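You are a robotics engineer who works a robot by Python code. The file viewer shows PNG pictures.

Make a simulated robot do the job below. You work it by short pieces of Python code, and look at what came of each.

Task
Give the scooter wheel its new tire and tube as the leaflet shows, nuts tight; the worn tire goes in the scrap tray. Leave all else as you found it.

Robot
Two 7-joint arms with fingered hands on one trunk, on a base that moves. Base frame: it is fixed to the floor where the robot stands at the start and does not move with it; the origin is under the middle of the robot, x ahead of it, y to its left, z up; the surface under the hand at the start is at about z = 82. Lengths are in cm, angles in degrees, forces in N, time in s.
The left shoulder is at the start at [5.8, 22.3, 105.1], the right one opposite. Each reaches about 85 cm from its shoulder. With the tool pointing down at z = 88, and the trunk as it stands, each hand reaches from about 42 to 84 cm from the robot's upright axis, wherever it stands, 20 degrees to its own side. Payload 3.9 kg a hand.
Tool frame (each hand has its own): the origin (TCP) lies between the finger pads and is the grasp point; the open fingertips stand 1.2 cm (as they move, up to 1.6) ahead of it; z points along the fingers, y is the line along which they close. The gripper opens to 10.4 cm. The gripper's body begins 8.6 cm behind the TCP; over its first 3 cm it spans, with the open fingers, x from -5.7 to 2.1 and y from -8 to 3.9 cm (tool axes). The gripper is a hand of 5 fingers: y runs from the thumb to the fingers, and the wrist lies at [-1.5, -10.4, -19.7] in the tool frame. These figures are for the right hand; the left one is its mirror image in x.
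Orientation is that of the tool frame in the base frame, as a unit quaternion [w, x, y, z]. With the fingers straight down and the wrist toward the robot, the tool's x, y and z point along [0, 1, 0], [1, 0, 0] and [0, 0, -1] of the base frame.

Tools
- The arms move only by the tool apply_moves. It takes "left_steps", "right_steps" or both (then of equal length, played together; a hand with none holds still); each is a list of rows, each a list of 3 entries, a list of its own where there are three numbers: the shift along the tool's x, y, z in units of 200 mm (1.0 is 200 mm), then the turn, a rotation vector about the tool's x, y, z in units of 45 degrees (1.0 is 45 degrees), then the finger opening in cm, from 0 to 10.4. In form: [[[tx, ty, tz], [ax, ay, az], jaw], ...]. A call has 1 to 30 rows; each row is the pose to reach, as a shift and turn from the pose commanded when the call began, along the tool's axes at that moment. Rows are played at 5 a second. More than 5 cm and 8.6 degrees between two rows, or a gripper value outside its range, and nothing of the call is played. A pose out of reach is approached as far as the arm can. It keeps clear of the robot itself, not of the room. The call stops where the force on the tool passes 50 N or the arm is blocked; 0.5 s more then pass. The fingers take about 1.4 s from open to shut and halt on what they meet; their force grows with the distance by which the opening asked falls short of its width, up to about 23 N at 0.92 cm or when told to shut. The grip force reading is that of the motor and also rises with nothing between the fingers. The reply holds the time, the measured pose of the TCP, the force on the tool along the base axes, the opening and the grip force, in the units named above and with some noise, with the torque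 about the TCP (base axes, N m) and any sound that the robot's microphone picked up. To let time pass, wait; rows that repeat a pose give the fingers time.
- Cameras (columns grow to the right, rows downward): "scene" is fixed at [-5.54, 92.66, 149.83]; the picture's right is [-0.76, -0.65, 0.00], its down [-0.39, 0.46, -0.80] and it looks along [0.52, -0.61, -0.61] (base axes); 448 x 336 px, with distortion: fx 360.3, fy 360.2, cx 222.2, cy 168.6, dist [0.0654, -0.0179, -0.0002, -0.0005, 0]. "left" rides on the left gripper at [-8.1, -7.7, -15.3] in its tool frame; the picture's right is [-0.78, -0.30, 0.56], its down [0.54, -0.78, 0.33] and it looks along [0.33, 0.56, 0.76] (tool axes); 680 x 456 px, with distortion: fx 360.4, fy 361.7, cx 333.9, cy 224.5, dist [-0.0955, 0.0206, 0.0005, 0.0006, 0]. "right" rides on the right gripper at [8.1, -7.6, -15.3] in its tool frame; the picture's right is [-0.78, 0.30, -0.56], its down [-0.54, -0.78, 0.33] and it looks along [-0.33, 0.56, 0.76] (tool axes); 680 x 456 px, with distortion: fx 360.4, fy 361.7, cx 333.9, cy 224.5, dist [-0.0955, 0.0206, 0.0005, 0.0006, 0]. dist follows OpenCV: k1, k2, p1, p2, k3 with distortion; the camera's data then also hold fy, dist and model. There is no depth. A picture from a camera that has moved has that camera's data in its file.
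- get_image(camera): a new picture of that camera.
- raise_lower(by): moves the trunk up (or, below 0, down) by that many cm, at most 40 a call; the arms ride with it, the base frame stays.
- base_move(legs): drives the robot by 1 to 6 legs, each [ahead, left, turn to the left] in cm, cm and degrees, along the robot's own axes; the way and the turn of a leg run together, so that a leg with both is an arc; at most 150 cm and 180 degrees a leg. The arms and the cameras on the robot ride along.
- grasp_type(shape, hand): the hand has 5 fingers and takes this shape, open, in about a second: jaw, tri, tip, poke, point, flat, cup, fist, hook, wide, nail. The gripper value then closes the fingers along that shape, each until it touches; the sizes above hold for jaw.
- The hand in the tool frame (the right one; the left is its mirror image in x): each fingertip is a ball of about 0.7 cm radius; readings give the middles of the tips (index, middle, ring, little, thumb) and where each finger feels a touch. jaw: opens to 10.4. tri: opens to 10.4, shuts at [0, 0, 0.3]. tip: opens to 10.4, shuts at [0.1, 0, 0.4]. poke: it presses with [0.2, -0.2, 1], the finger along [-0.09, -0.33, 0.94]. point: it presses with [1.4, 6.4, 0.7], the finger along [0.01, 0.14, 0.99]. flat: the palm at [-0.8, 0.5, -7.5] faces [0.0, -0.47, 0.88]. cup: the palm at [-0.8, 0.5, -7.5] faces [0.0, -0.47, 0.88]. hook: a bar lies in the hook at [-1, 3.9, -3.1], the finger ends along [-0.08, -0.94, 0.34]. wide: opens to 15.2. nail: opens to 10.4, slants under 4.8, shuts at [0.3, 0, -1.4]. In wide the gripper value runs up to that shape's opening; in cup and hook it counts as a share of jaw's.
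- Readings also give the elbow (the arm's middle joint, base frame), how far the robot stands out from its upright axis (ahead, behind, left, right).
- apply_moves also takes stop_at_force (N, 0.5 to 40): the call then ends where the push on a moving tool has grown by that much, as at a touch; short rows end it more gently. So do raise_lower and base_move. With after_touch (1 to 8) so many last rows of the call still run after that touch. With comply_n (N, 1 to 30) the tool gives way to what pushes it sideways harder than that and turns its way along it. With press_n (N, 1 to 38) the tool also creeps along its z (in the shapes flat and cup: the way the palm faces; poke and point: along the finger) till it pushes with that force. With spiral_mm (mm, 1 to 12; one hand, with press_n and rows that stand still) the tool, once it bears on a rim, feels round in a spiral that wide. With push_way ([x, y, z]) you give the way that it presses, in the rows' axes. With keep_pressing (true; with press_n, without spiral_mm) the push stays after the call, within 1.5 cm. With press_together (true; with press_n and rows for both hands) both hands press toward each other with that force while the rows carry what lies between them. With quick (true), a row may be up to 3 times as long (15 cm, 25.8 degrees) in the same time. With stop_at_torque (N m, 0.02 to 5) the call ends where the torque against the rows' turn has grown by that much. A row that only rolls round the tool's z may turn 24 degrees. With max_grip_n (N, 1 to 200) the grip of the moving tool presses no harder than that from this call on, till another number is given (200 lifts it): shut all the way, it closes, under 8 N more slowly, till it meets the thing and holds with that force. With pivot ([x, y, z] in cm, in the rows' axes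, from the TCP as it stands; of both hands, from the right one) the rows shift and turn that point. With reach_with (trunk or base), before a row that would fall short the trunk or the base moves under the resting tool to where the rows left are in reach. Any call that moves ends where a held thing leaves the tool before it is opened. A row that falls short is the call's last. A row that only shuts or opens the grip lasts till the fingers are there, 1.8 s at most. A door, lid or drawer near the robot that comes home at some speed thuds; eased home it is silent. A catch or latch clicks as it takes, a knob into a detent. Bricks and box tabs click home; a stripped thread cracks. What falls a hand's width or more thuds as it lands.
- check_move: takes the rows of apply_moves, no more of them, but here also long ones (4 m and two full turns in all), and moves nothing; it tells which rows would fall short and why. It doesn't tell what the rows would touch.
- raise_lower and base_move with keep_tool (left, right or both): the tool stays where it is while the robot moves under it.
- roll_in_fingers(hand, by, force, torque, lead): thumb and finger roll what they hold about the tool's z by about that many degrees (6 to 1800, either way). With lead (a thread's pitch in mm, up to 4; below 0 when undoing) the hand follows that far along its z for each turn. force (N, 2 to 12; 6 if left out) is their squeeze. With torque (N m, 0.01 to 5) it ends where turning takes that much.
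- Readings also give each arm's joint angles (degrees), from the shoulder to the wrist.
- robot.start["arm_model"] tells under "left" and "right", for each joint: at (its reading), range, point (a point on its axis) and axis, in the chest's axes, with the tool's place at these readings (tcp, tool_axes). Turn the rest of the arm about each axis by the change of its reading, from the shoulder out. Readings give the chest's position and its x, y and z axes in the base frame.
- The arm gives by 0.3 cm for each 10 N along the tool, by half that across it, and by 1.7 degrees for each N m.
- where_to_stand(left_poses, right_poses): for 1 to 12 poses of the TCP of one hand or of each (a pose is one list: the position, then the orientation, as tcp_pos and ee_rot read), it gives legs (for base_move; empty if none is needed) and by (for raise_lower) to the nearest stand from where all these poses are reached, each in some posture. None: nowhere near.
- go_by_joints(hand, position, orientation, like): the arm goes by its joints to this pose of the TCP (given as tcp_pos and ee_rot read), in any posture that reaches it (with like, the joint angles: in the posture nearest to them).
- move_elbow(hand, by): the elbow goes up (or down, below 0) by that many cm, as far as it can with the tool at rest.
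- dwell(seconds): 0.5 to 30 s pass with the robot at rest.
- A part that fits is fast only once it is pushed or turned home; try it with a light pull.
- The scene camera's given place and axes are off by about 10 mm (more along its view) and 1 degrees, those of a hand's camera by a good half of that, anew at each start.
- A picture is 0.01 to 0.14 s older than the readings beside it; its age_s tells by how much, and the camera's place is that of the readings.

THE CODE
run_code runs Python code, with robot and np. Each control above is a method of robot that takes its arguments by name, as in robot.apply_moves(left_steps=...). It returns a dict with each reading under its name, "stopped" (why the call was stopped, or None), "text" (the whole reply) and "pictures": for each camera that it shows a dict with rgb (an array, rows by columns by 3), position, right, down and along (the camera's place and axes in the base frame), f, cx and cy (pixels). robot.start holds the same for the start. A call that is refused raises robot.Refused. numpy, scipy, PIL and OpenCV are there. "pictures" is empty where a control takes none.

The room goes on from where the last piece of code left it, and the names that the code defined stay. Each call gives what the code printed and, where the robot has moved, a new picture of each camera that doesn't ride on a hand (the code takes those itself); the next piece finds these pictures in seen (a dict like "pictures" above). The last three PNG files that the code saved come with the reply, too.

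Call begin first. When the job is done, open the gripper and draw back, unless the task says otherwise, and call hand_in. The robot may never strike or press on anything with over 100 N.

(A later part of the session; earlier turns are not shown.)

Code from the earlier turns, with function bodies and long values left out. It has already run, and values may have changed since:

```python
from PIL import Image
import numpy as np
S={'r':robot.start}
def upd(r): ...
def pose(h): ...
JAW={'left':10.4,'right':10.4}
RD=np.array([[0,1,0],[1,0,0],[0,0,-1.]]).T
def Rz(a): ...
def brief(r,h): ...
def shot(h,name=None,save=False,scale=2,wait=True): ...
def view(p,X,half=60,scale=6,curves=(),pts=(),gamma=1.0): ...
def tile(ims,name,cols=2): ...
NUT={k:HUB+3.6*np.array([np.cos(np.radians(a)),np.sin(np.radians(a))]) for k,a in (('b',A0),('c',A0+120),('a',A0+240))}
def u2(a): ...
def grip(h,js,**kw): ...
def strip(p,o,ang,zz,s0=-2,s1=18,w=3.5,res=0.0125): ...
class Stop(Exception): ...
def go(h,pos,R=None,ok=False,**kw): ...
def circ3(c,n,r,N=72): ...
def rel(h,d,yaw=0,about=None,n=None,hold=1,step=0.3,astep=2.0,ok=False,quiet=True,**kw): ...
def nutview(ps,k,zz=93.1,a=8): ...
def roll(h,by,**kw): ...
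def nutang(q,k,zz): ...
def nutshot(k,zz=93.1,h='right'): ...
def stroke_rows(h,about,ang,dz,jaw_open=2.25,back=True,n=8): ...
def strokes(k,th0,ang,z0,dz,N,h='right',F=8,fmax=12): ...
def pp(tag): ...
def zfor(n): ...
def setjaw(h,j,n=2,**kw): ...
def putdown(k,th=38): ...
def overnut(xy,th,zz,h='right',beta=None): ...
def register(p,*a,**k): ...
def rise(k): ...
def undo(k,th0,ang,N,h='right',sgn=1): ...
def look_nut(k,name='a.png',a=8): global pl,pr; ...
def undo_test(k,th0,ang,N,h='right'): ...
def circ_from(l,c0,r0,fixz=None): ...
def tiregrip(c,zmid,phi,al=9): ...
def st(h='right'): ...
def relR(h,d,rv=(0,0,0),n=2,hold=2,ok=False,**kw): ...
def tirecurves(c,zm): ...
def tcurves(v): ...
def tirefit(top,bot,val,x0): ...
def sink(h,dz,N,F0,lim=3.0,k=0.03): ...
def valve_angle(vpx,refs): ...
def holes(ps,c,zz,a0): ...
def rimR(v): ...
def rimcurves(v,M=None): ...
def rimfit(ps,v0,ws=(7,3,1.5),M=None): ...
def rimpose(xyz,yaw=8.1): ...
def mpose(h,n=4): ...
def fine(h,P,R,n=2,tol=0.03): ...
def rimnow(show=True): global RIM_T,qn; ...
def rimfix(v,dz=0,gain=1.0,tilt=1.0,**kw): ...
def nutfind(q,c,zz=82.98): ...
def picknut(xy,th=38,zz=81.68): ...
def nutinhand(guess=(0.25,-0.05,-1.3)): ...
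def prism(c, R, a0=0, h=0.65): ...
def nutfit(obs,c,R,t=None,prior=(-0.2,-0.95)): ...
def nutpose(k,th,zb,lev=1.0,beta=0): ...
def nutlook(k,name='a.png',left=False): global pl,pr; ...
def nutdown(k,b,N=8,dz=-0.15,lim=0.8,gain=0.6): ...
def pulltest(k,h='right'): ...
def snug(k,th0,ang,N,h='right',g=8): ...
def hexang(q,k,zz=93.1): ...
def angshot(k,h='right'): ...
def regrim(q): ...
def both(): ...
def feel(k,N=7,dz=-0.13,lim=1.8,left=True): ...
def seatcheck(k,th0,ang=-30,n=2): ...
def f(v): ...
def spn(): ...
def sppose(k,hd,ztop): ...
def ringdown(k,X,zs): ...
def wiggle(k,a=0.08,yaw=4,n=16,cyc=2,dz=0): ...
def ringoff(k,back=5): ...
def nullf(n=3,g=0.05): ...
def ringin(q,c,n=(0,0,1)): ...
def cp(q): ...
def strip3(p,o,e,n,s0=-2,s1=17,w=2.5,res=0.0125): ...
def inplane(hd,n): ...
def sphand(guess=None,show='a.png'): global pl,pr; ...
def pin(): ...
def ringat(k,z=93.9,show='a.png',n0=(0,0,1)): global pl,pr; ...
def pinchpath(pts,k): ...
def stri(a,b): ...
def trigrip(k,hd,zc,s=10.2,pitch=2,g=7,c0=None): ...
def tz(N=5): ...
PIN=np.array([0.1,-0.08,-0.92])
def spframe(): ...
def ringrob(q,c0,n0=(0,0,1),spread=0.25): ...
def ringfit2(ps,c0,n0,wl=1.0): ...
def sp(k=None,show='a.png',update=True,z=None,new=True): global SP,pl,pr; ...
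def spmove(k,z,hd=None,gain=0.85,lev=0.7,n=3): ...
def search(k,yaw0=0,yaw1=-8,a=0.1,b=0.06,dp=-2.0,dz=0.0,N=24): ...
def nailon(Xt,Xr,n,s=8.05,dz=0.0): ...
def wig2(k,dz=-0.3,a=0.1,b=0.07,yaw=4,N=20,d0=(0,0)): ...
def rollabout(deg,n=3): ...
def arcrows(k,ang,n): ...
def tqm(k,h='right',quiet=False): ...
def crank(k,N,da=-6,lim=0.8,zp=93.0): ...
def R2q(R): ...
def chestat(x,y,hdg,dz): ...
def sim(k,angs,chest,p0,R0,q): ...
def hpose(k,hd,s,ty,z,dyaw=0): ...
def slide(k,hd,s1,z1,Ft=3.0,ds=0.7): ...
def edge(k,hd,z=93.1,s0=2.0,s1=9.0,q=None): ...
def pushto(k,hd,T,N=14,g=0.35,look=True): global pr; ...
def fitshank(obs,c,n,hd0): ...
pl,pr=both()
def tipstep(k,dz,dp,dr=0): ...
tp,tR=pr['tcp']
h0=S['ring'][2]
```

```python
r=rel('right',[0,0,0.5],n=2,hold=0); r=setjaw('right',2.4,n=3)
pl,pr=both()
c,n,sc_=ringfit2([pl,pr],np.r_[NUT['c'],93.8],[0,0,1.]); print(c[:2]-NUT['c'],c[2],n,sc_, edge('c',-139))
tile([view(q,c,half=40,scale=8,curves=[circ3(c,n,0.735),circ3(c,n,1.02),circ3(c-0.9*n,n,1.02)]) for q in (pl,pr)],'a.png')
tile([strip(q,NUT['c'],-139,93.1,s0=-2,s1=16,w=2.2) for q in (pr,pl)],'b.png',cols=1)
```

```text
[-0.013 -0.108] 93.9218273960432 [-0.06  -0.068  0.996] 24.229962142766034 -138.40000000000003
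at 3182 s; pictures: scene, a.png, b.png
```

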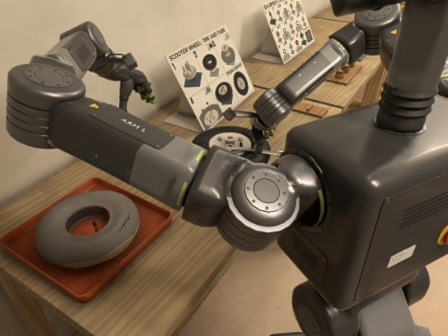

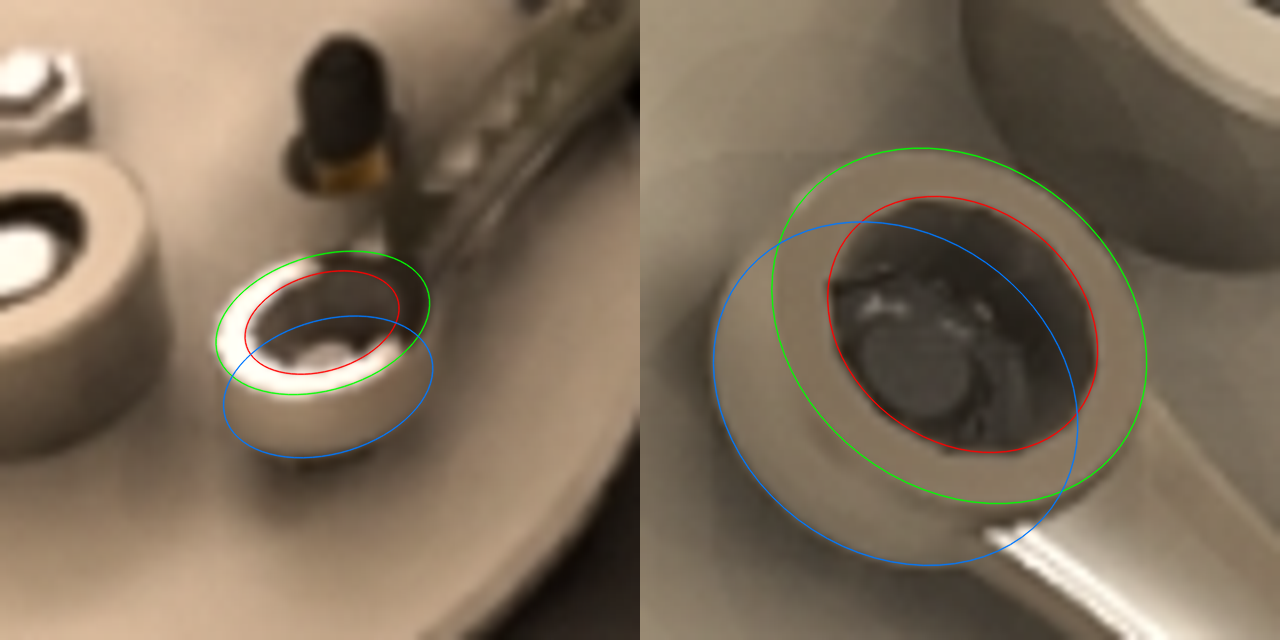

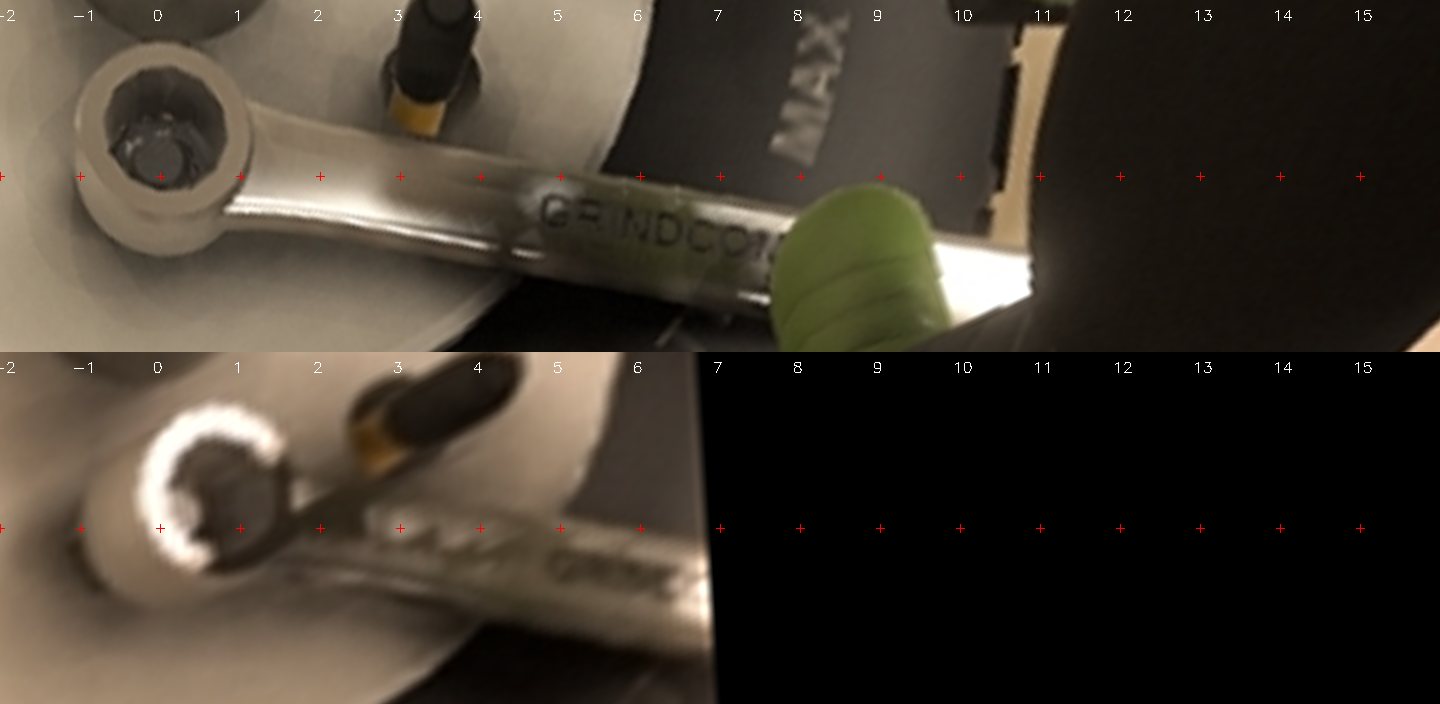

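```python
o=np.r_[NUT['c'],93.1]; e=np.r_[u2(-139),0]; f_=np.r_[u2(-49),0]
ee,nn,oo=fitshank([(pr,(4.75,-0.42),4.7),(pr,(7.12,-0.76),7.15),(pl,(4.85,-0.45),4.7)],c,n,-144)
print(oo+8.05*ee,nn)
nn=np.array([0,0,1.])-ee*ee[2]; nn/=np.linalg.norm(nn)
n,top=nailon(oo+6.8*ee,oo+0.25*nn,nn,s=8.05)
pl,pr=both(); st()
tile([view(pr,top,half=70,scale=6,pts=[top])],'a.png',cols=1)
```

```text
hd -145.3 pitch -4.4 [-0.026  0.047 -0.023] [ 0.2 -0.3 -0.1  0.3 -0.3 -0.1 -0.2  0.4 -0.2]
[43.457 20.528 93.002] [-0.051 -0.062  0.997]
L 6.800000000000001 e.n -4.838913912516516e-16
[43.513 20.42  91.898]
[43.51 20.44 92.39] F [-0.1, 0.7, -1.0] Ttool [ 0.05  0.01 -0.04] w 2.41 gf 0.2 tipz [-1.35, -4.78, -5.5, -6.24, -1.46]
right t 3190.2 pos [43.56, 20.39, 91.63] q [-0.009, 0.954, 0.297, 0.034] F [0.2, -1.2, 1.6] T [-0.01, -0.05, -0.03] w 2.4 gf 0.0 stop stopped in row 10 (right hand): the force on the tool changed by as much as was asked; the commanded pose now lies on the row's line, as far along as the tool got
   >> right_touch: [[0.56, 1.57, -0.67], -, -, -, -]
   >> right joints allow a turn about the tool's z of: [60.0, -90.0]
   >> stopped in row 10 (right hand): the force on the tool changed by as much as was asked; the commanded pose now lies on the row's line, as far along as the tool got
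[43.56 20.39 91.63] F [0.2, -1.2, 1.6] Ttool [-0.04  0.04  0.03] w 2.4 gf 0.0 tipz [-1.35, -4.78, -5.5, -6.24, -1.46]
[0.001 0.052 0.269] [[0.56, 1.57, -0.67], None, None, None, None]
[43.57 20.39 91.64] F [-0.68, -0.17, 1.67] Ttool [-0.02  0.02 -0.01] w 2.4 gf 0.1 tipz [-1.35, -4.78, -5.5, -6.24, -1.46]
at 3191 s; pictures: scene, a.png
```

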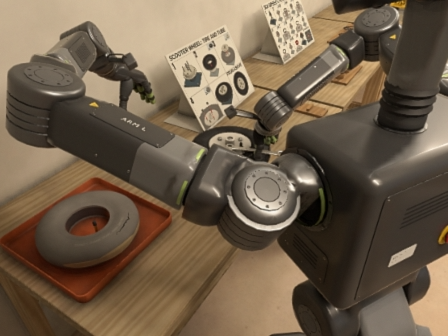

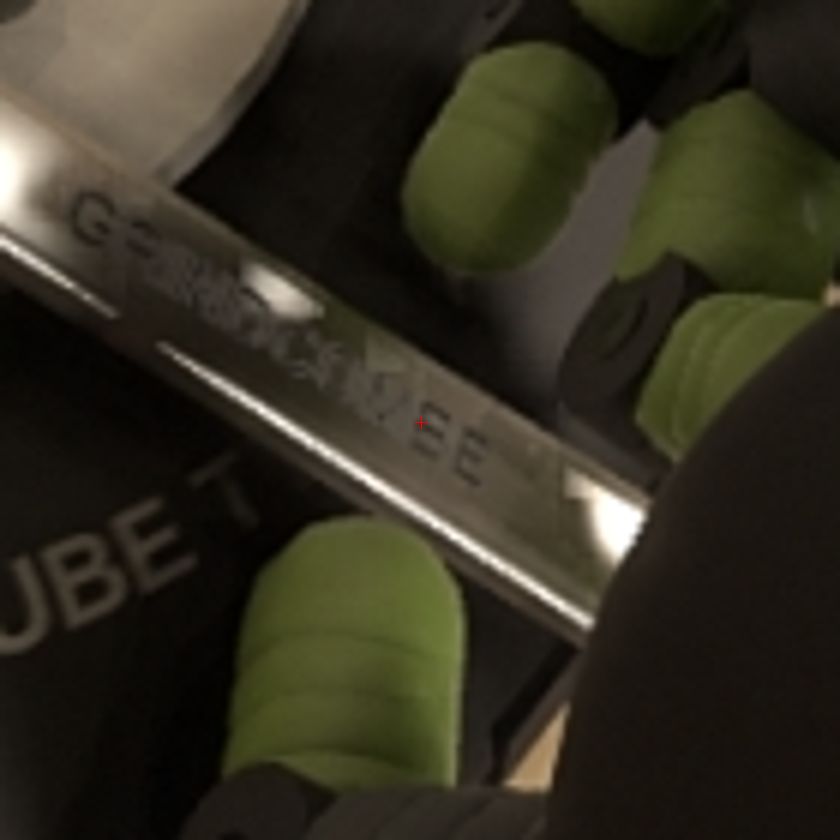

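```python
r=go('left',np.array([66,36,104.]),Rz(-78)@RD,step=1.0,astep=4,quiet=True,hold=1)
r=relR('right',-0.08*n,n=2,hold=2); st()
r=grip('right',[1.9,1.6,0,0,0],max_grip_n=5); r=upd(robot.dwell(seconds=0.5)); st(); print(S['r'].get('right_touch'))
r=rel('right',[0,0,0.6],step=0.15,hold=2); st(); print(S['r'].get('right_touch'))
c=sp('c',z=93.9)
```

```text
[43.6  20.38 91.64] F [-0.48, 0.57, 1.92] Ttool [-0.08  0.02  0.02] w 2.41 gf 0.1 tipz [-1.35, -4.78, -5.5, -6.24, -1.46]
right t 3195.7 pos [43.61, 20.38, 91.61] q [-0.009, 0.954, 0.297, 0.034] F [-0.5, 1.1, 2.4] T [0.0, 0.0, 0.0] w 1.1 gf 4.8 stop None
   >> left_mean force: [-0.02, 0.09, -0.01]
   >> right_mean force: [-0.23, 0.52, 1.14]
   >> right_touch: [[0.03, 0.66, -0.9], -, -, -, [0.0, -0.79, -0.94]]
   >> right joints allow a turn about the tool's z of: [60.0, -90.0]
   tips [[0.28, 1.19, -1.49], [-0.76, -0.18, -5.74], [-2.44, -0.47, -6.4], [-3.65, -0.56, -6.86], [0.22, -1.29, -1.6]]
[43.6  20.38 91.61] F [-0.74, 1.04, 2.42] Ttool [ 0.01 -0.02  0.01] w 1.1 gf 4.8 tipz [-1.49, -5.74, -6.4, -6.86, -1.6]
[[0.03, 0.6, -0.9], None, None, None, [-0.01, -0.75, -0.92]]
[43.46 20.43 92.11] F [-0.33, -0.3, -1.14] Ttool [0.01 0.01 0.  ] w 1.06 gf 4.8 tipz [-1.35, -5.74, -6.4, -6.86, -1.6]
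[[-0.15, 0.63, -0.91], None, None, None, [-0.02, -0.69, -0.88]]
off [ 0.02 -0.06] z 93.87 hd -144.9 pitch 2.3 roll 0.2 | tool [ 8.17 -0.15 -1.19] [0.03 0.01] sc 25.3 pin 93.03 w 1.06 F [-0.33, 0.03, -0.77] [-0.92, -0.74]
at 3198 s; pictures: scene, a.png
```

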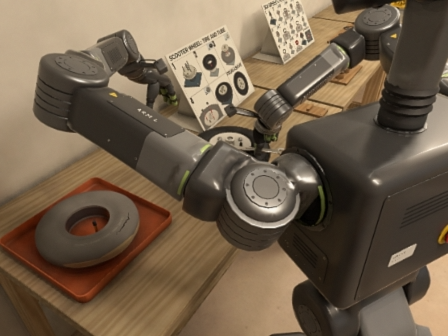

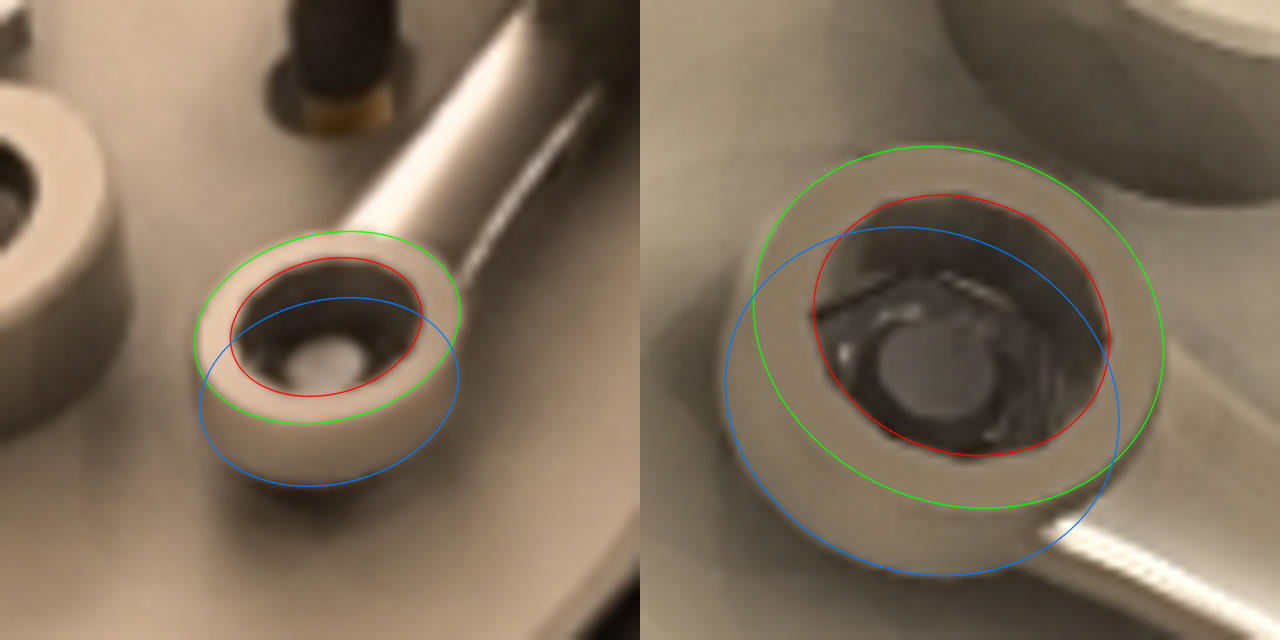

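```python
pinchpath([(0,0,0.04*i,1.4*i,-0.8*i) for i in range(1,5)]+[(0,0,0.16,5.6,-3.2)]*2,'c'); S['ring']=(S['ring'][0],S['ring'][1],-139.3); nullf()
wig2('c',dz=-0.2,a=0.06,b=0.07,yaw=3,N=18); c=sp('c',z=93.65)
```

```text
F [0.11, 0.1, -0.78]
off [ 0.02 -0.02] z 93.58 hd -139.6 pitch 0.7 roll 2.7 | tool [ 8.16 -0.05 -1.2 ] [0.01 0.05] sc 24.6 pin 93.14 w 0.93 F [0.07, 0.06, -0.82] [-0.81, -0.8]
at 3206 s; pictures: scene, a.png
```

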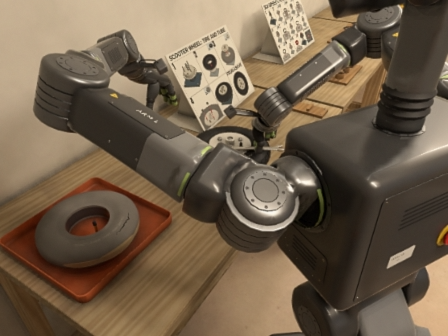

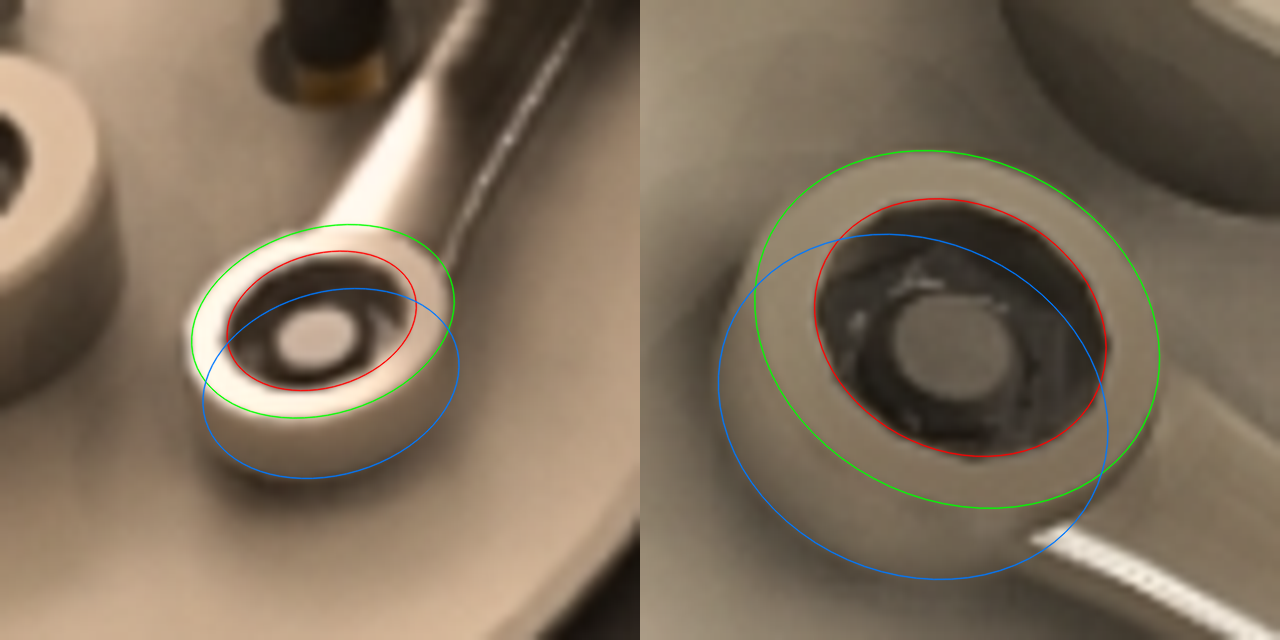

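```python
def deepen(k):
    for i in range(9):
        if S['r']['right_mean force'][2]>1.2: break
        r=rel('right',[0,0,-0.09],n=1,hold=3)
    print(pin()[2].round(2),S['r']['right_mean force'])
    r=setjaw('right',1.7,n=4)
    for i in range(6):
        if S['r']['right_mean force'][2]>2.2: break
        r=rel('right',[0,0,-0.08],n=1,hold=3)
    print(pin()[2].round(2),S['r']['right_mean force'],S['r'].get('right_touch'))
    r=grip('right',[0,0,0,0],max_grip_n=5); r=upd(robot.dwell(seconds=0.5)); st(); print(S['r'].get('right_touch'))
deepen('c'); c=sp('c',z=93.45)
```

```text
92.74 [-0.46, -0.93, 1.65]
92.69 [0.35, -0.75, 3.43] [[0.67, 1.24, -0.75], None, None, None, None]
right t 3215.0 pos [43.96, 19.75, 91.77] q [-0.003, 0.938, 0.347, 0.011] F [1.1, -0.8, 3.3] T [-0.01, -0.05, 0.02] w 0.93 gf 5.2 stop None
   >> left_mean force: [0.3, 0.11, 0.11]
   >> right_mean force: [0.47, -1.14, 3.38]
   >> right_touch: [[0.21, 0.65, -0.77], -, -, -, [0.19, -0.82, -0.96]]
   >> right joints allow a turn about the tool's z of: [70.0, -80.0]
   tips [[0.32, 1.08, -1.46], [-0.81, -0.35, -5.49], [-2.44, -0.62, -6.27], [-3.64, -0.76, -6.92], [0.18, -1.31, -1.49]]
[43.94 19.73 91.75] F [0.68, -0.84, 3.53] Ttool [-0.02  0.02  0.04] w 0.93 gf 5.1 tipz [-1.39, -5.62, -6.33, -6.9, -1.52]
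[[0.18, 0.75, -0.87], None, None, None, [0.22, -0.82, -1.04]]
off [ 0.01 -0.03] z 93.41 hd -139.2 pitch -0.9 roll 1.1 | tool [ 8.19 -0.11 -1.48] [0.04 0.02] sc 22.4 pin 92.67 w 0.93 F [0.67, -1.18, 3.41] [-0.96, -1.09]
at 3216 s; pictures: scene, a.png
```

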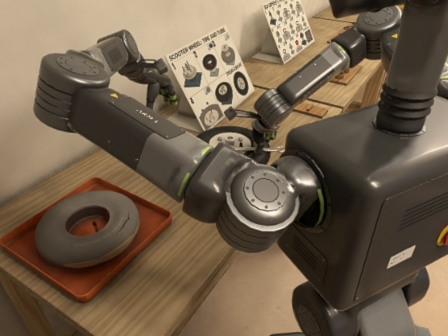

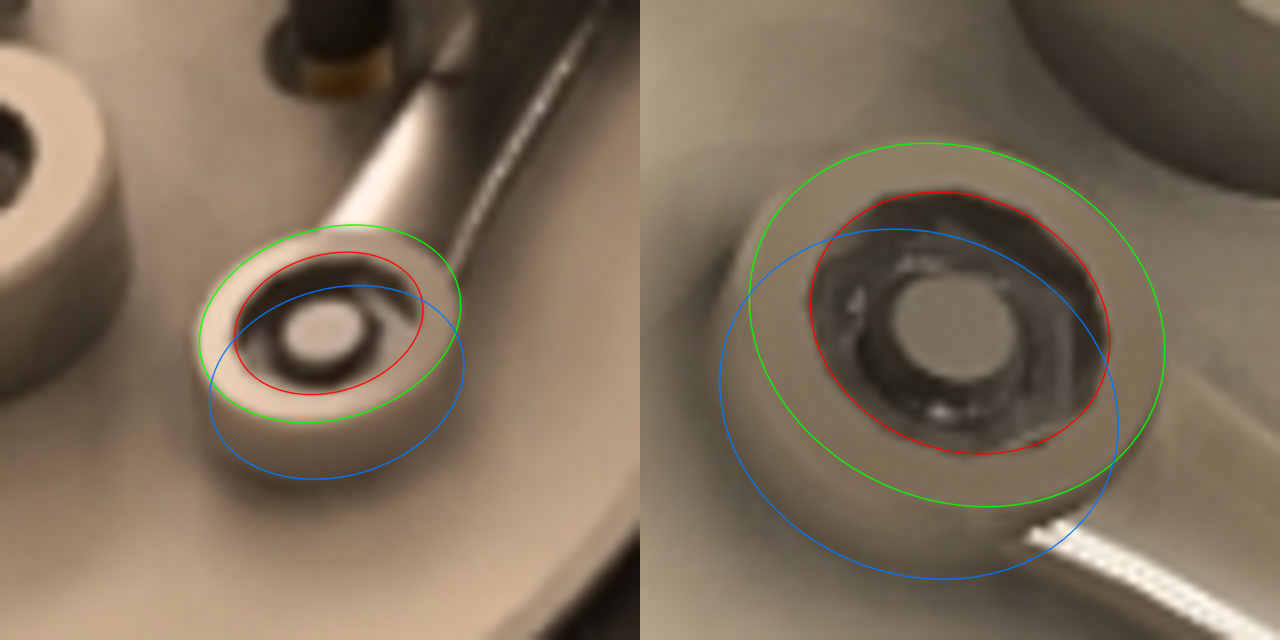

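```python
r=go('left',np.array([67,43,107.]),Rz(-78)@RD,step=1.0,astep=4,quiet=True,hold=1)
r=rel('right',[0,0,0.2],n=2,hold=2)
r=grip('right',[0,0,0],max_grip_n=11); r=upd(robot.dwell(seconds=0.5))
t=crank('c',10,da=-6,lim=0.65,zp=92.8)
c=sp('c',z=93.45)
```

```text
right t 3219.5 pos [43.9, 19.78, 91.77] q [-0.003, 0.938, 0.347, 0.009] F [-0.6, -1.2, 0.0] T [0.03, -0.04, -0.01] w 0.92 gf 5.7 stop None
   >> left_mean force: [0.03, 0.32, -0.05]
   >> right_mean force: [-0.43, -1.31, 0.67]
   >> right_touch: [[0.07, 0.58, -0.91], -, -, -, [0.22, -0.8, -1.01]]
   >> right joints allow a turn about the tool's z of: [70.0, -80.0]
   tips [[0.48, 1.13, -1.39], [-0.77, -0.42, -5.47], [-2.49, -0.52, -6.17], [-3.6, -0.64, -6.68], [0.22, -1.26, -1.52]]
hd -139.0 tq 0.04 Fr 1.1 Fz 0.5 Tz 0.01 pin 92.69 w 0.92 gf 4.9 [-0.89, -0.96] []
hd -144.3 tq 0.17 Fr 0.4 Fz 0.6 Tz -0.01 pin 92.64 w 0.87 gf 11.0 [-0.88, -0.91] []
hd -148.9 tq 0.25 Fr 0.1 Fz 0.5 Tz 0.00 pin 92.72 w 0.83 gf 11.1 [-0.8, -0.89] []
hd -155.4 tq 0.26 Fr -0.0 Fz -0.2 Tz 0.02 pin 92.91 w 0.82 gf 10.6 [-0.79, -0.91] []
hd -161.6 tq 0.35 Fr -0.7 Fz 2.2 Tz 0.04 pin 92.75 w 0.84 gf 11.2 [-0.78, -0.95] []
hd -166.7 tq 0.39 Fr -1.7 Fz 1.5 Tz 0.03 pin 92.83 w 0.85 gf 11.0 [-0.8, -0.94] []
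hd -173.6 tq 0.39 Fr -0.4 Fz 1.8 Tz 0.05 pin 92.88 w 0.86 gf 11.4 [-0.8, -0.93] []
hd -178.3 tq 0.45 Fr -0.1 Fz 2.3 Tz -0.17 pin 92.71 w 0.89 gf 10.7 [-0.7, -0.82] []
hd 176.4 tq 0.61 Fr 1.9 Fz 2.5 Tz -0.17 pin 92.77 w 0.84 gf 11.1 [-0.75, -0.84] []
hd 169.3 tq 0.44 Fr -2.9 Fz 2.5 Tz 0.03 pin 92.86 w 0.86 gf 11.0 [-0.79, -0.81] []
hd 163.5 tq 0.46 Fr -0.0 Fz 2.9 Tz 0.02 pin 92.84 w 0.88 gf 10.7 [-0.86, -0.8] []
off [0.06 0.02] z 93.52 hd 162.4 pitch 1.5 roll -0.7 | tool [ 8.24 -0.33 -1.46] [-0.01 -0.01] sc 26.2 pin 92.84 w 0.88 F [-1.9, -4.97, 2.48] [-0.78, -0.82]
at 3234 s; pictures: scene, a.png
```

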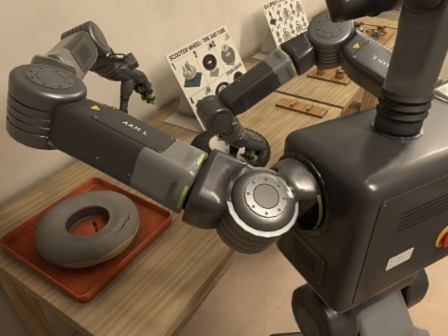

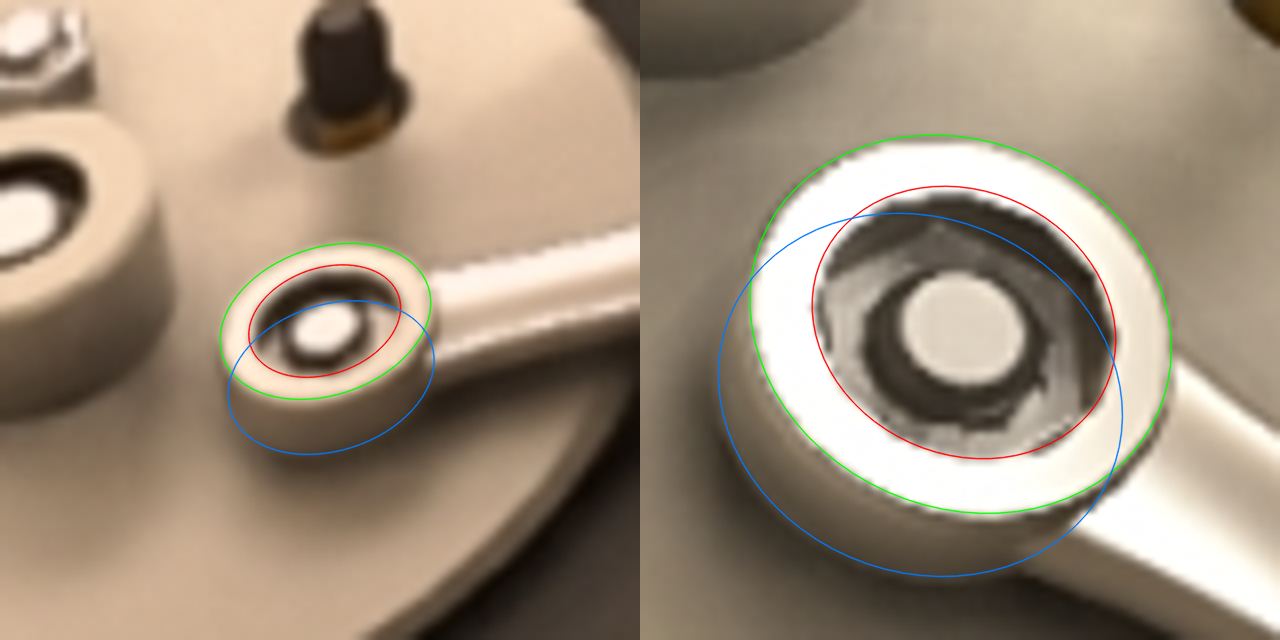

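```python
q=robot.check_move(right_steps=arcrows('c',-30,15)); print(q['text'][:160])
t=crank('c',7,da=-3,lim=0.75,zp=92.8)
c=sp('c',z=93.45); print(edge('c',pin_hd:=np.degrees(np.arctan2(*(pin()[:2]-NUT['c'])[::-1])),s1=6.5))
```

```text
right hand would fall short: row 10, 11, 12, 13, 14, 15 (row 10: the arm would meet the robot's body; short by 0.5 cm and 3.0 degrees; another posture of the ar
hd 163.5 tq 0.44 Fr 0.4 Fz 2.5 Tz 0.06 pin 92.84 w 0.88 gf 11.2 [-0.78, -0.82] []
hd 160.3 tq 0.57 Fr 0.2 Fz 2.8 Tz 0.05 pin 92.89 w 0.88 gf 11.3 [-0.88, -0.85] []
hd 157.4 tq 0.58 Fr 0.5 Fz 3.4 Tz 0.04 pin 92.82 w 0.86 gf 10.9 [-0.86, -0.81] []
hd 154.1 tq 0.58 Fr -0.6 Fz 3.7 Tz 0.04 pin 92.81 w 0.87 gf 10.9 [-0.84, -0.81] []
hd 151.5 tq 0.61 Fr -1.6 Fz 2.6 Tz -0.02 pin 92.83 w 0.89 gf 10.9 [-0.82, -0.75] []
hd 148.3 tq 0.66 Fr -0.9 Fz 4.2 Tz -0.02 pin 92.81 w 0.87 gf 10.6 [-0.8, -0.87] []
hd 145.7 tq 0.66 Fr 0.0 Fz 4.0 Tz -0.01 pin 92.80 w 0.86 gf 11.0 [-0.83, -0.78] []
Traceback (most recent call last):
  File "code281", line 2, in <module>
    t=crank('c',7,da=-3,lim=0.75,zp=92.8)
  File "code226", line 18, in crank
    t,Fr,e=tqm(k)
           ~~~^^^
  File "code226", line 9, in tqm
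    r=S['r']; F=np.array(r[h+'_mean force']); Tq=np.array(r[h+'_wrist_torque']); p,R=pose(h); d=(p[:2]-NUT[k])/100
                         ~^^^^^^^^^^^^^^^^^
KeyError: 'right_mean force'
at 3241 s; pictures: scene
```

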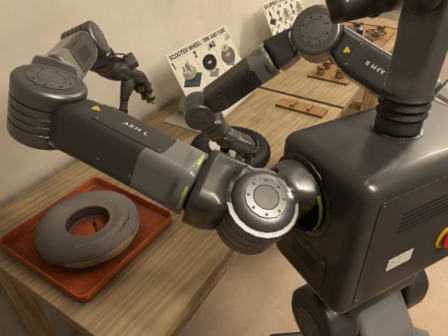

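```python
print('\n'.join(l for l in S['r']['text'].split('\n') if not l.startswith('left')))
c=sp('c',z=93.45); tqm('c')
for h_ in (144,147): print(edge('c',h_,s1=6.5))
Image.fromarray(strip(pr,NUT['c'],145,93.1,s0=-2,s1=11,w=2.5,res=0.01)).save('b.png')
```

```text
time: 3241.3
right_tcp_pos: [43.39, 29.71, 91.87]
right_ee_rot: [0.005, 0.949, -0.315, 0.007]
right_wrist_force: [-4.2, -6.3, 4.3]
right_wrist_torque: [0.04, -0.07, -0.05]
right_gripper_width: 0.86
right_gripper_force: 10.5
right_shape: nail
right_fingertips: [[0.37, 1.07, -1.43], [-0.92, -0.29, -5.93], [-2.52, -0.37, -6.45], [-3.64, -0.55, -7.08], [0.36, -1.2, -1.54]]
right_touch: [[-0.13, 0.64, -0.84], -, -, -, [0.08, -0.66, -0.8]]
right_joint angles: [118.4, -21.0, -136.5, 72.6, 133.7, -89.6, 172.4]
right_elbow: [28.85, 22.98, 128.85]
right hand out of reach, approached as far as the arm can: row 2 (row 2: the arm would meet the robot's body; short by 0.4 cm and 3.0 degrees)
right joints allow a turn about the tool's z of: [0.0, 0.0]
trunk travel left (down, up): [-28.5, 10.6]
robot x, y, heading: [4.34, 42.88, -21.5]
stands out: [65.9, 37.6, 51.0, 29.3]
chest position: [2.91, 43.36, 116.96]
chest axes: [[0.9295, -0.3661, -0.0442], [0.3664, 0.9305, -0.0009], [0.0415, -0.0154, 0.999]]
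off [0.09 0.01] z 93.54 hd 146.0 pitch -3.9 roll 0.8 | tool [ 8.21 -0.46 -1.54] [0.08 0.02] sc 25.1 pin 92.79 w 0.87 F [-4.29, -5.42, 4.52] [-0.83, -0.85]
hd 145.6 tq 0.56 Fr 0.5 Fz 4.5 Tz -0.04 pin 92.79 w 0.87 gf 10.9 [-0.83, -0.85] []
144.99999999999997
144.99999999999997
at 3242 s; pictures: scene, a.png, b.png
```

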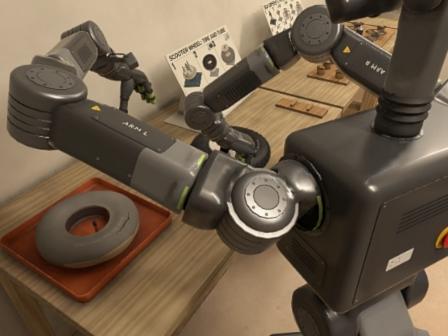

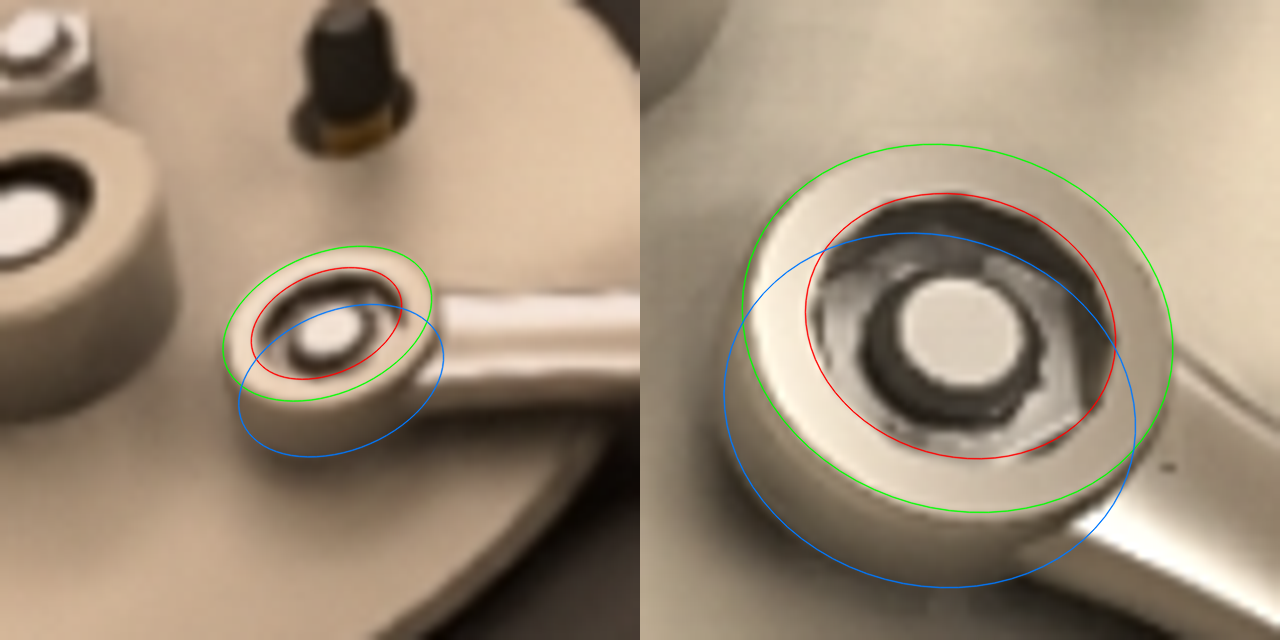

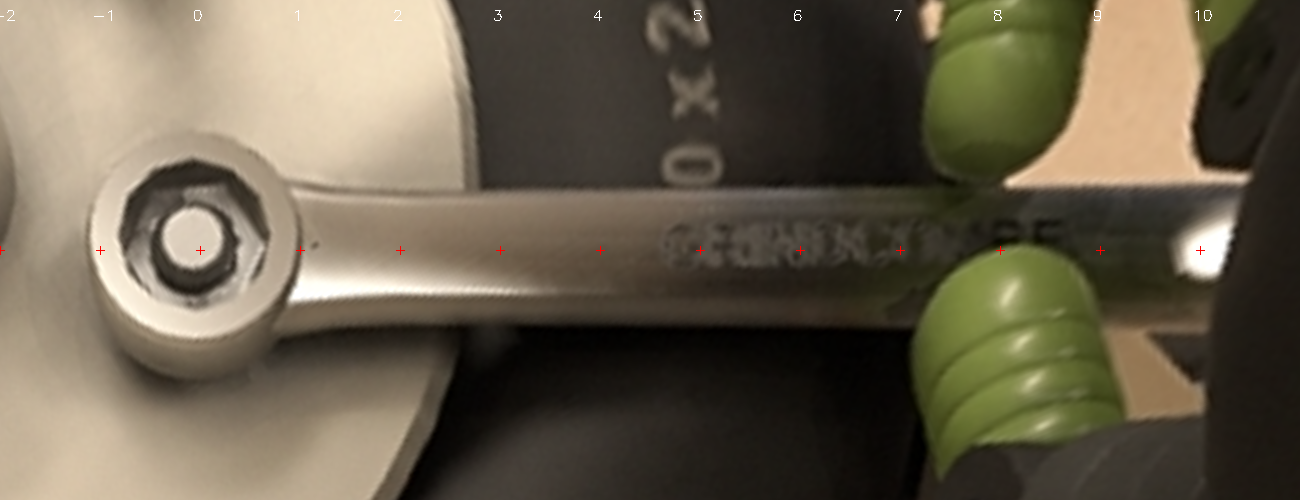

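```python
def lagrows(k,ang,yaw,n,dz=0,dr=0):
    p0,R0=pose('right'); c0=p0+R0@PIN; ab=np.r_[NUT[k],c0[2]]; rows=[]; e=(c0-ab)/np.linalg.norm(c0-ab)
    for i in range(1,n+1):
        Rk=Rz(yaw*i/n)@R0; pk=ab+Rz(ang*i/n)@(c0+e*dr*i/n-ab)+[0,0,dz*i/n]-Rk@PIN
        rows.append([list(R0.T@(pk-p0)/20),list(R0.T@np.array([0,0,yaw*i/n])/45),float(JAW['right'])])
    return rows
for yaw in (0,3,6):
    print(yaw,robot.check_move(right_steps=lagrows('c',-14,yaw,7,dz=0.1))['text'][:200])
```

```text
0 right hand would fall short: row 2, 3, 4, 5, 6, 7 (row 2: the arm would meet the robot's body; short by 0.5 cm and 0.0 degrees; another posture of the arm reaches the last pose; with reach_with the ro
3 every row is in reach
right fingertips at the last pose, as now bent (base frame): [[44.4, 30.3, 93.3], [44.1, 32.1, 97.8], [42.7, 33.2, 98.4], [41.8, 34.0, 98.9], [45.6, 32.2, 93.4]]
6 every row is in reach
right fingertips at the last pose, as now bent (base frame): [[44.4, 30.2, 93.3], [44.1, 32.1, 97.8], [42.6, 33.1, 98.4], [41.7, 33.8, 98.9], [45.5, 32.3, 93.4]]
at 3242 s; pictures: scene
```

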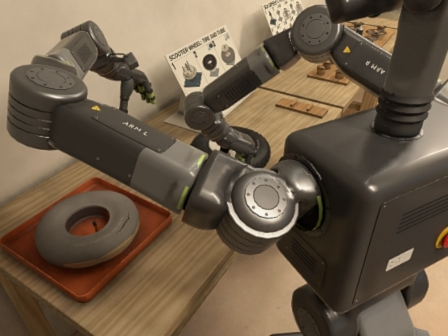

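```python
def lagstep(k,ang,yaw,dz=0):
    t,Fr,e=tqm(k,quiet=True); rows=lagrows(k,ang,yaw,1,dz=dz,dr=np.clip(Fr*0.04,-.1,.1)*(abs(Fr)>0.8))
    r=upd(robot.apply_moves(right_steps=rows*4))
    if r['stopped']: brief(r,'right'); raise Stop(r['stopped'])
    if 'right_mean force' not in r: print([l for l in r['text'].split('\n') if 'reach' in l]); upd(robot.dwell(seconds=0.5))
    return tqm(k)[0]
for i in range(7):
    t=lagstep('c',-1.5,0.5,dz=0.04 if S['r']['right_mean force'][2]>2.5 else 0)
    if t>0.95: break
pr=shot('right',wait=False); register(pr); print(edge('c',141,s1=6.5))
Image.fromarray(strip(pr,NUT['c'],140,93.1,s0=-2,s1=11,w=2.5,res=0.01)).save('b.png')
```

```text
hd 145.3 tq 0.65 Fr 0.3 Fz 3.4 Tz -0.02 pin 92.85 w 0.88 gf 11.0 [-0.82, -0.83] []
hd 143.9 tq 0.65 Fr -0.1 Fz 3.2 Tz -0.01 pin 92.83 w 0.87 gf 11.1 [-0.78, -0.77] []
hd 141.8 tq 0.70 Fr -0.2 Fz 3.0 Tz -0.06 pin 92.84 w 0.88 gf 10.7 [-0.79, -0.72] []
hd 141.1 tq 0.72 Fr 0.7 Fz 2.0 Tz -0.04 pin 92.92 w 0.87 gf 10.7 [-0.8, -0.63] []
hd 140.7 tq 0.88 Fr 1.6 Fz 3.0 Tz -0.07 pin 92.90 w 0.91 gf 11.3 [-0.78, -0.7] []
hd 138.4 tq 1.09 Fr 0.2 Fz 2.3 Tz -0.05 pin 92.92 w 0.98 gf 11.0 [-0.72, -0.74] []
139.39999999999998
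at 3247 s; pictures: scene, b.png
```

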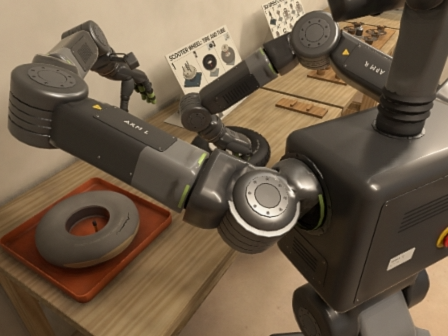

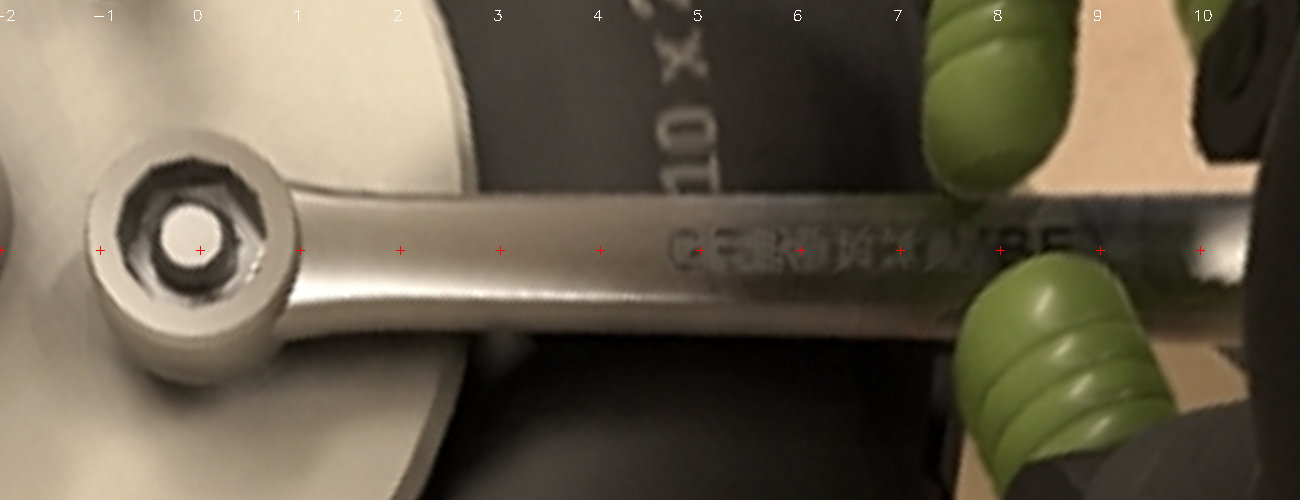

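```python
t=lagstep('c',-1.0,0.3,dz=-0.04)
pr=shot('right',wait=False); register(pr); print(edge('c',140,s1=6.5))
for i in range(3):
    t=lagstep('c',1.3,0.0,dz=-0.02)
    if t<0.45: break
pr=shot('right',wait=False); register(pr); print(edge('c',140,s1=6.5))
Image.fromarray(strip(pr,NUT['c'],140,93.1,s0=-2,s1=11,w=2.5,res=0.01)).save('b.png')
```

```text
hd 138.1 tq 1.22 Fr -0.5 Fz 2.8 Tz -0.05 pin 92.92 w 0.99 gf 11.0 [-0.72, -0.65] []
139.29999999999998
hd 138.4 tq 1.03 Fr -0.7 Fz 3.2 Tz -0.07 pin 92.90 w 1.0 gf 11.6 [-0.7, -0.68] []
hd 139.5 tq 0.80 Fr -0.2 Fz 3.1 Tz -0.05 pin 92.85 w 0.98 gf 11.2 [-0.79, -0.66] []
hd 140.1 tq 0.67 Fr -0.6 Fz 3.7 Tz -0.05 pin 92.92 w 0.96 gf 10.8 [-0.77, -0.66] []
139.49999999999997
at 3251 s; pictures: scene, b.png
```

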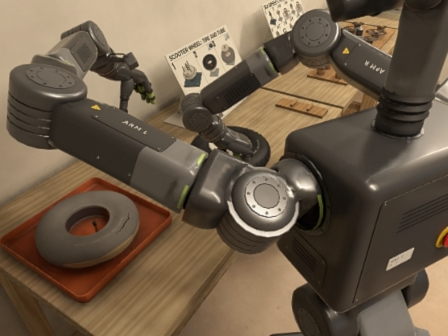

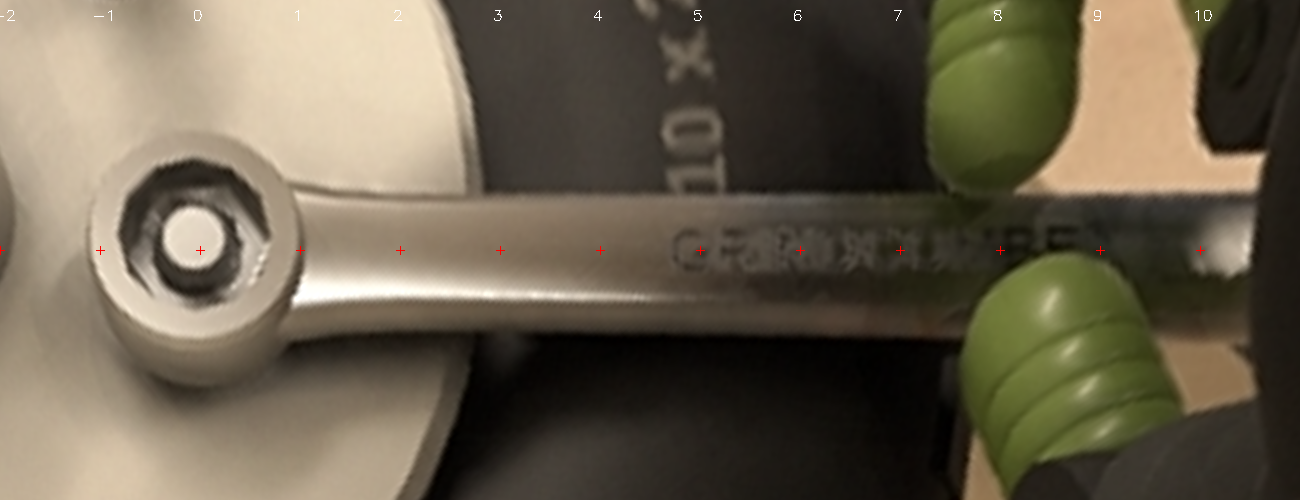

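```python
t=lagstep('c',-1.0,0.3)
r=setjaw('right',1.45,n=4); tqm('c'); print(S['r'].get('right_touch'))
```

```text
hd 140.0 tq 0.71 Fr -0.3 Fz 3.4 Tz -0.02 pin 92.93 w 0.96 gf 10.9 [-0.72, -0.7] []
hd 140.8 tq 0.15 Fr 0.1 Fz 0.4 Tz -0.02 pin 92.78 w 1.33 gf 0.0 [-0.82, None] []
[[-0.07, 0.83, -0.82], None, None, None, None]
at 3254 s; pictures: scene
```

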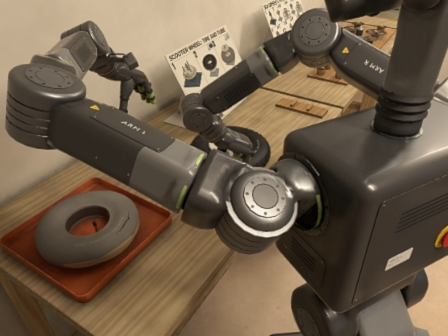

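```python
t=lagstep('c',-1.0,0.3,dz=0)
t=lagstep('c',-0.3,0.1,dz=-0.12)
t=lagstep('c',-0.2,0.1,dz=-0.12)
print(S['r'].get('right_touch'),S['r']['right_fingertips'])
c=sp('c',z=93.5)
Image.fromarray(strip(pr,NUT['c'],140,93.1,s0=-2,s1=11,w=2.5,res=0.01)).save('b.png')
```

```text
hd 138.5 tq 0.43 Fr 0.5 Fz 2.5 Tz -0.03 pin 92.89 w 1.55 gf 0.0 [-0.78, None] []
hd 139.4 tq 0.74 Fr 1.3 Fz 4.1 Tz -0.13 pin 92.80 w 1.44 gf 0.2 [-0.8, None] []
hd 139.7 tq 0.83 Fr 1.0 Fz 4.8 Tz -0.08 pin 92.79 w 1.39 gf 0.1 [-0.78, None] []
[[0.42, 0.96, -0.78], None, None, None, None] [[0.32, 1.36, -1.31], [-0.92, -0.29, -5.93], [-2.52, -0.37, -6.45], [-3.64, -0.55, -7.08], [0.11, -1.51, -1.34]]
off [0.09 0.06] z 93.58 hd 138.4 pitch 2.0 roll 0.9 | tool [ 8.26  1.22 -1.57] [-0.02  0.02] sc 24.6 pin 92.79 w 1.39 F [-7.67, -7.71, 5.19] [-0.81, None]
at 3258 s; pictures: scene, a.png, b.png
```

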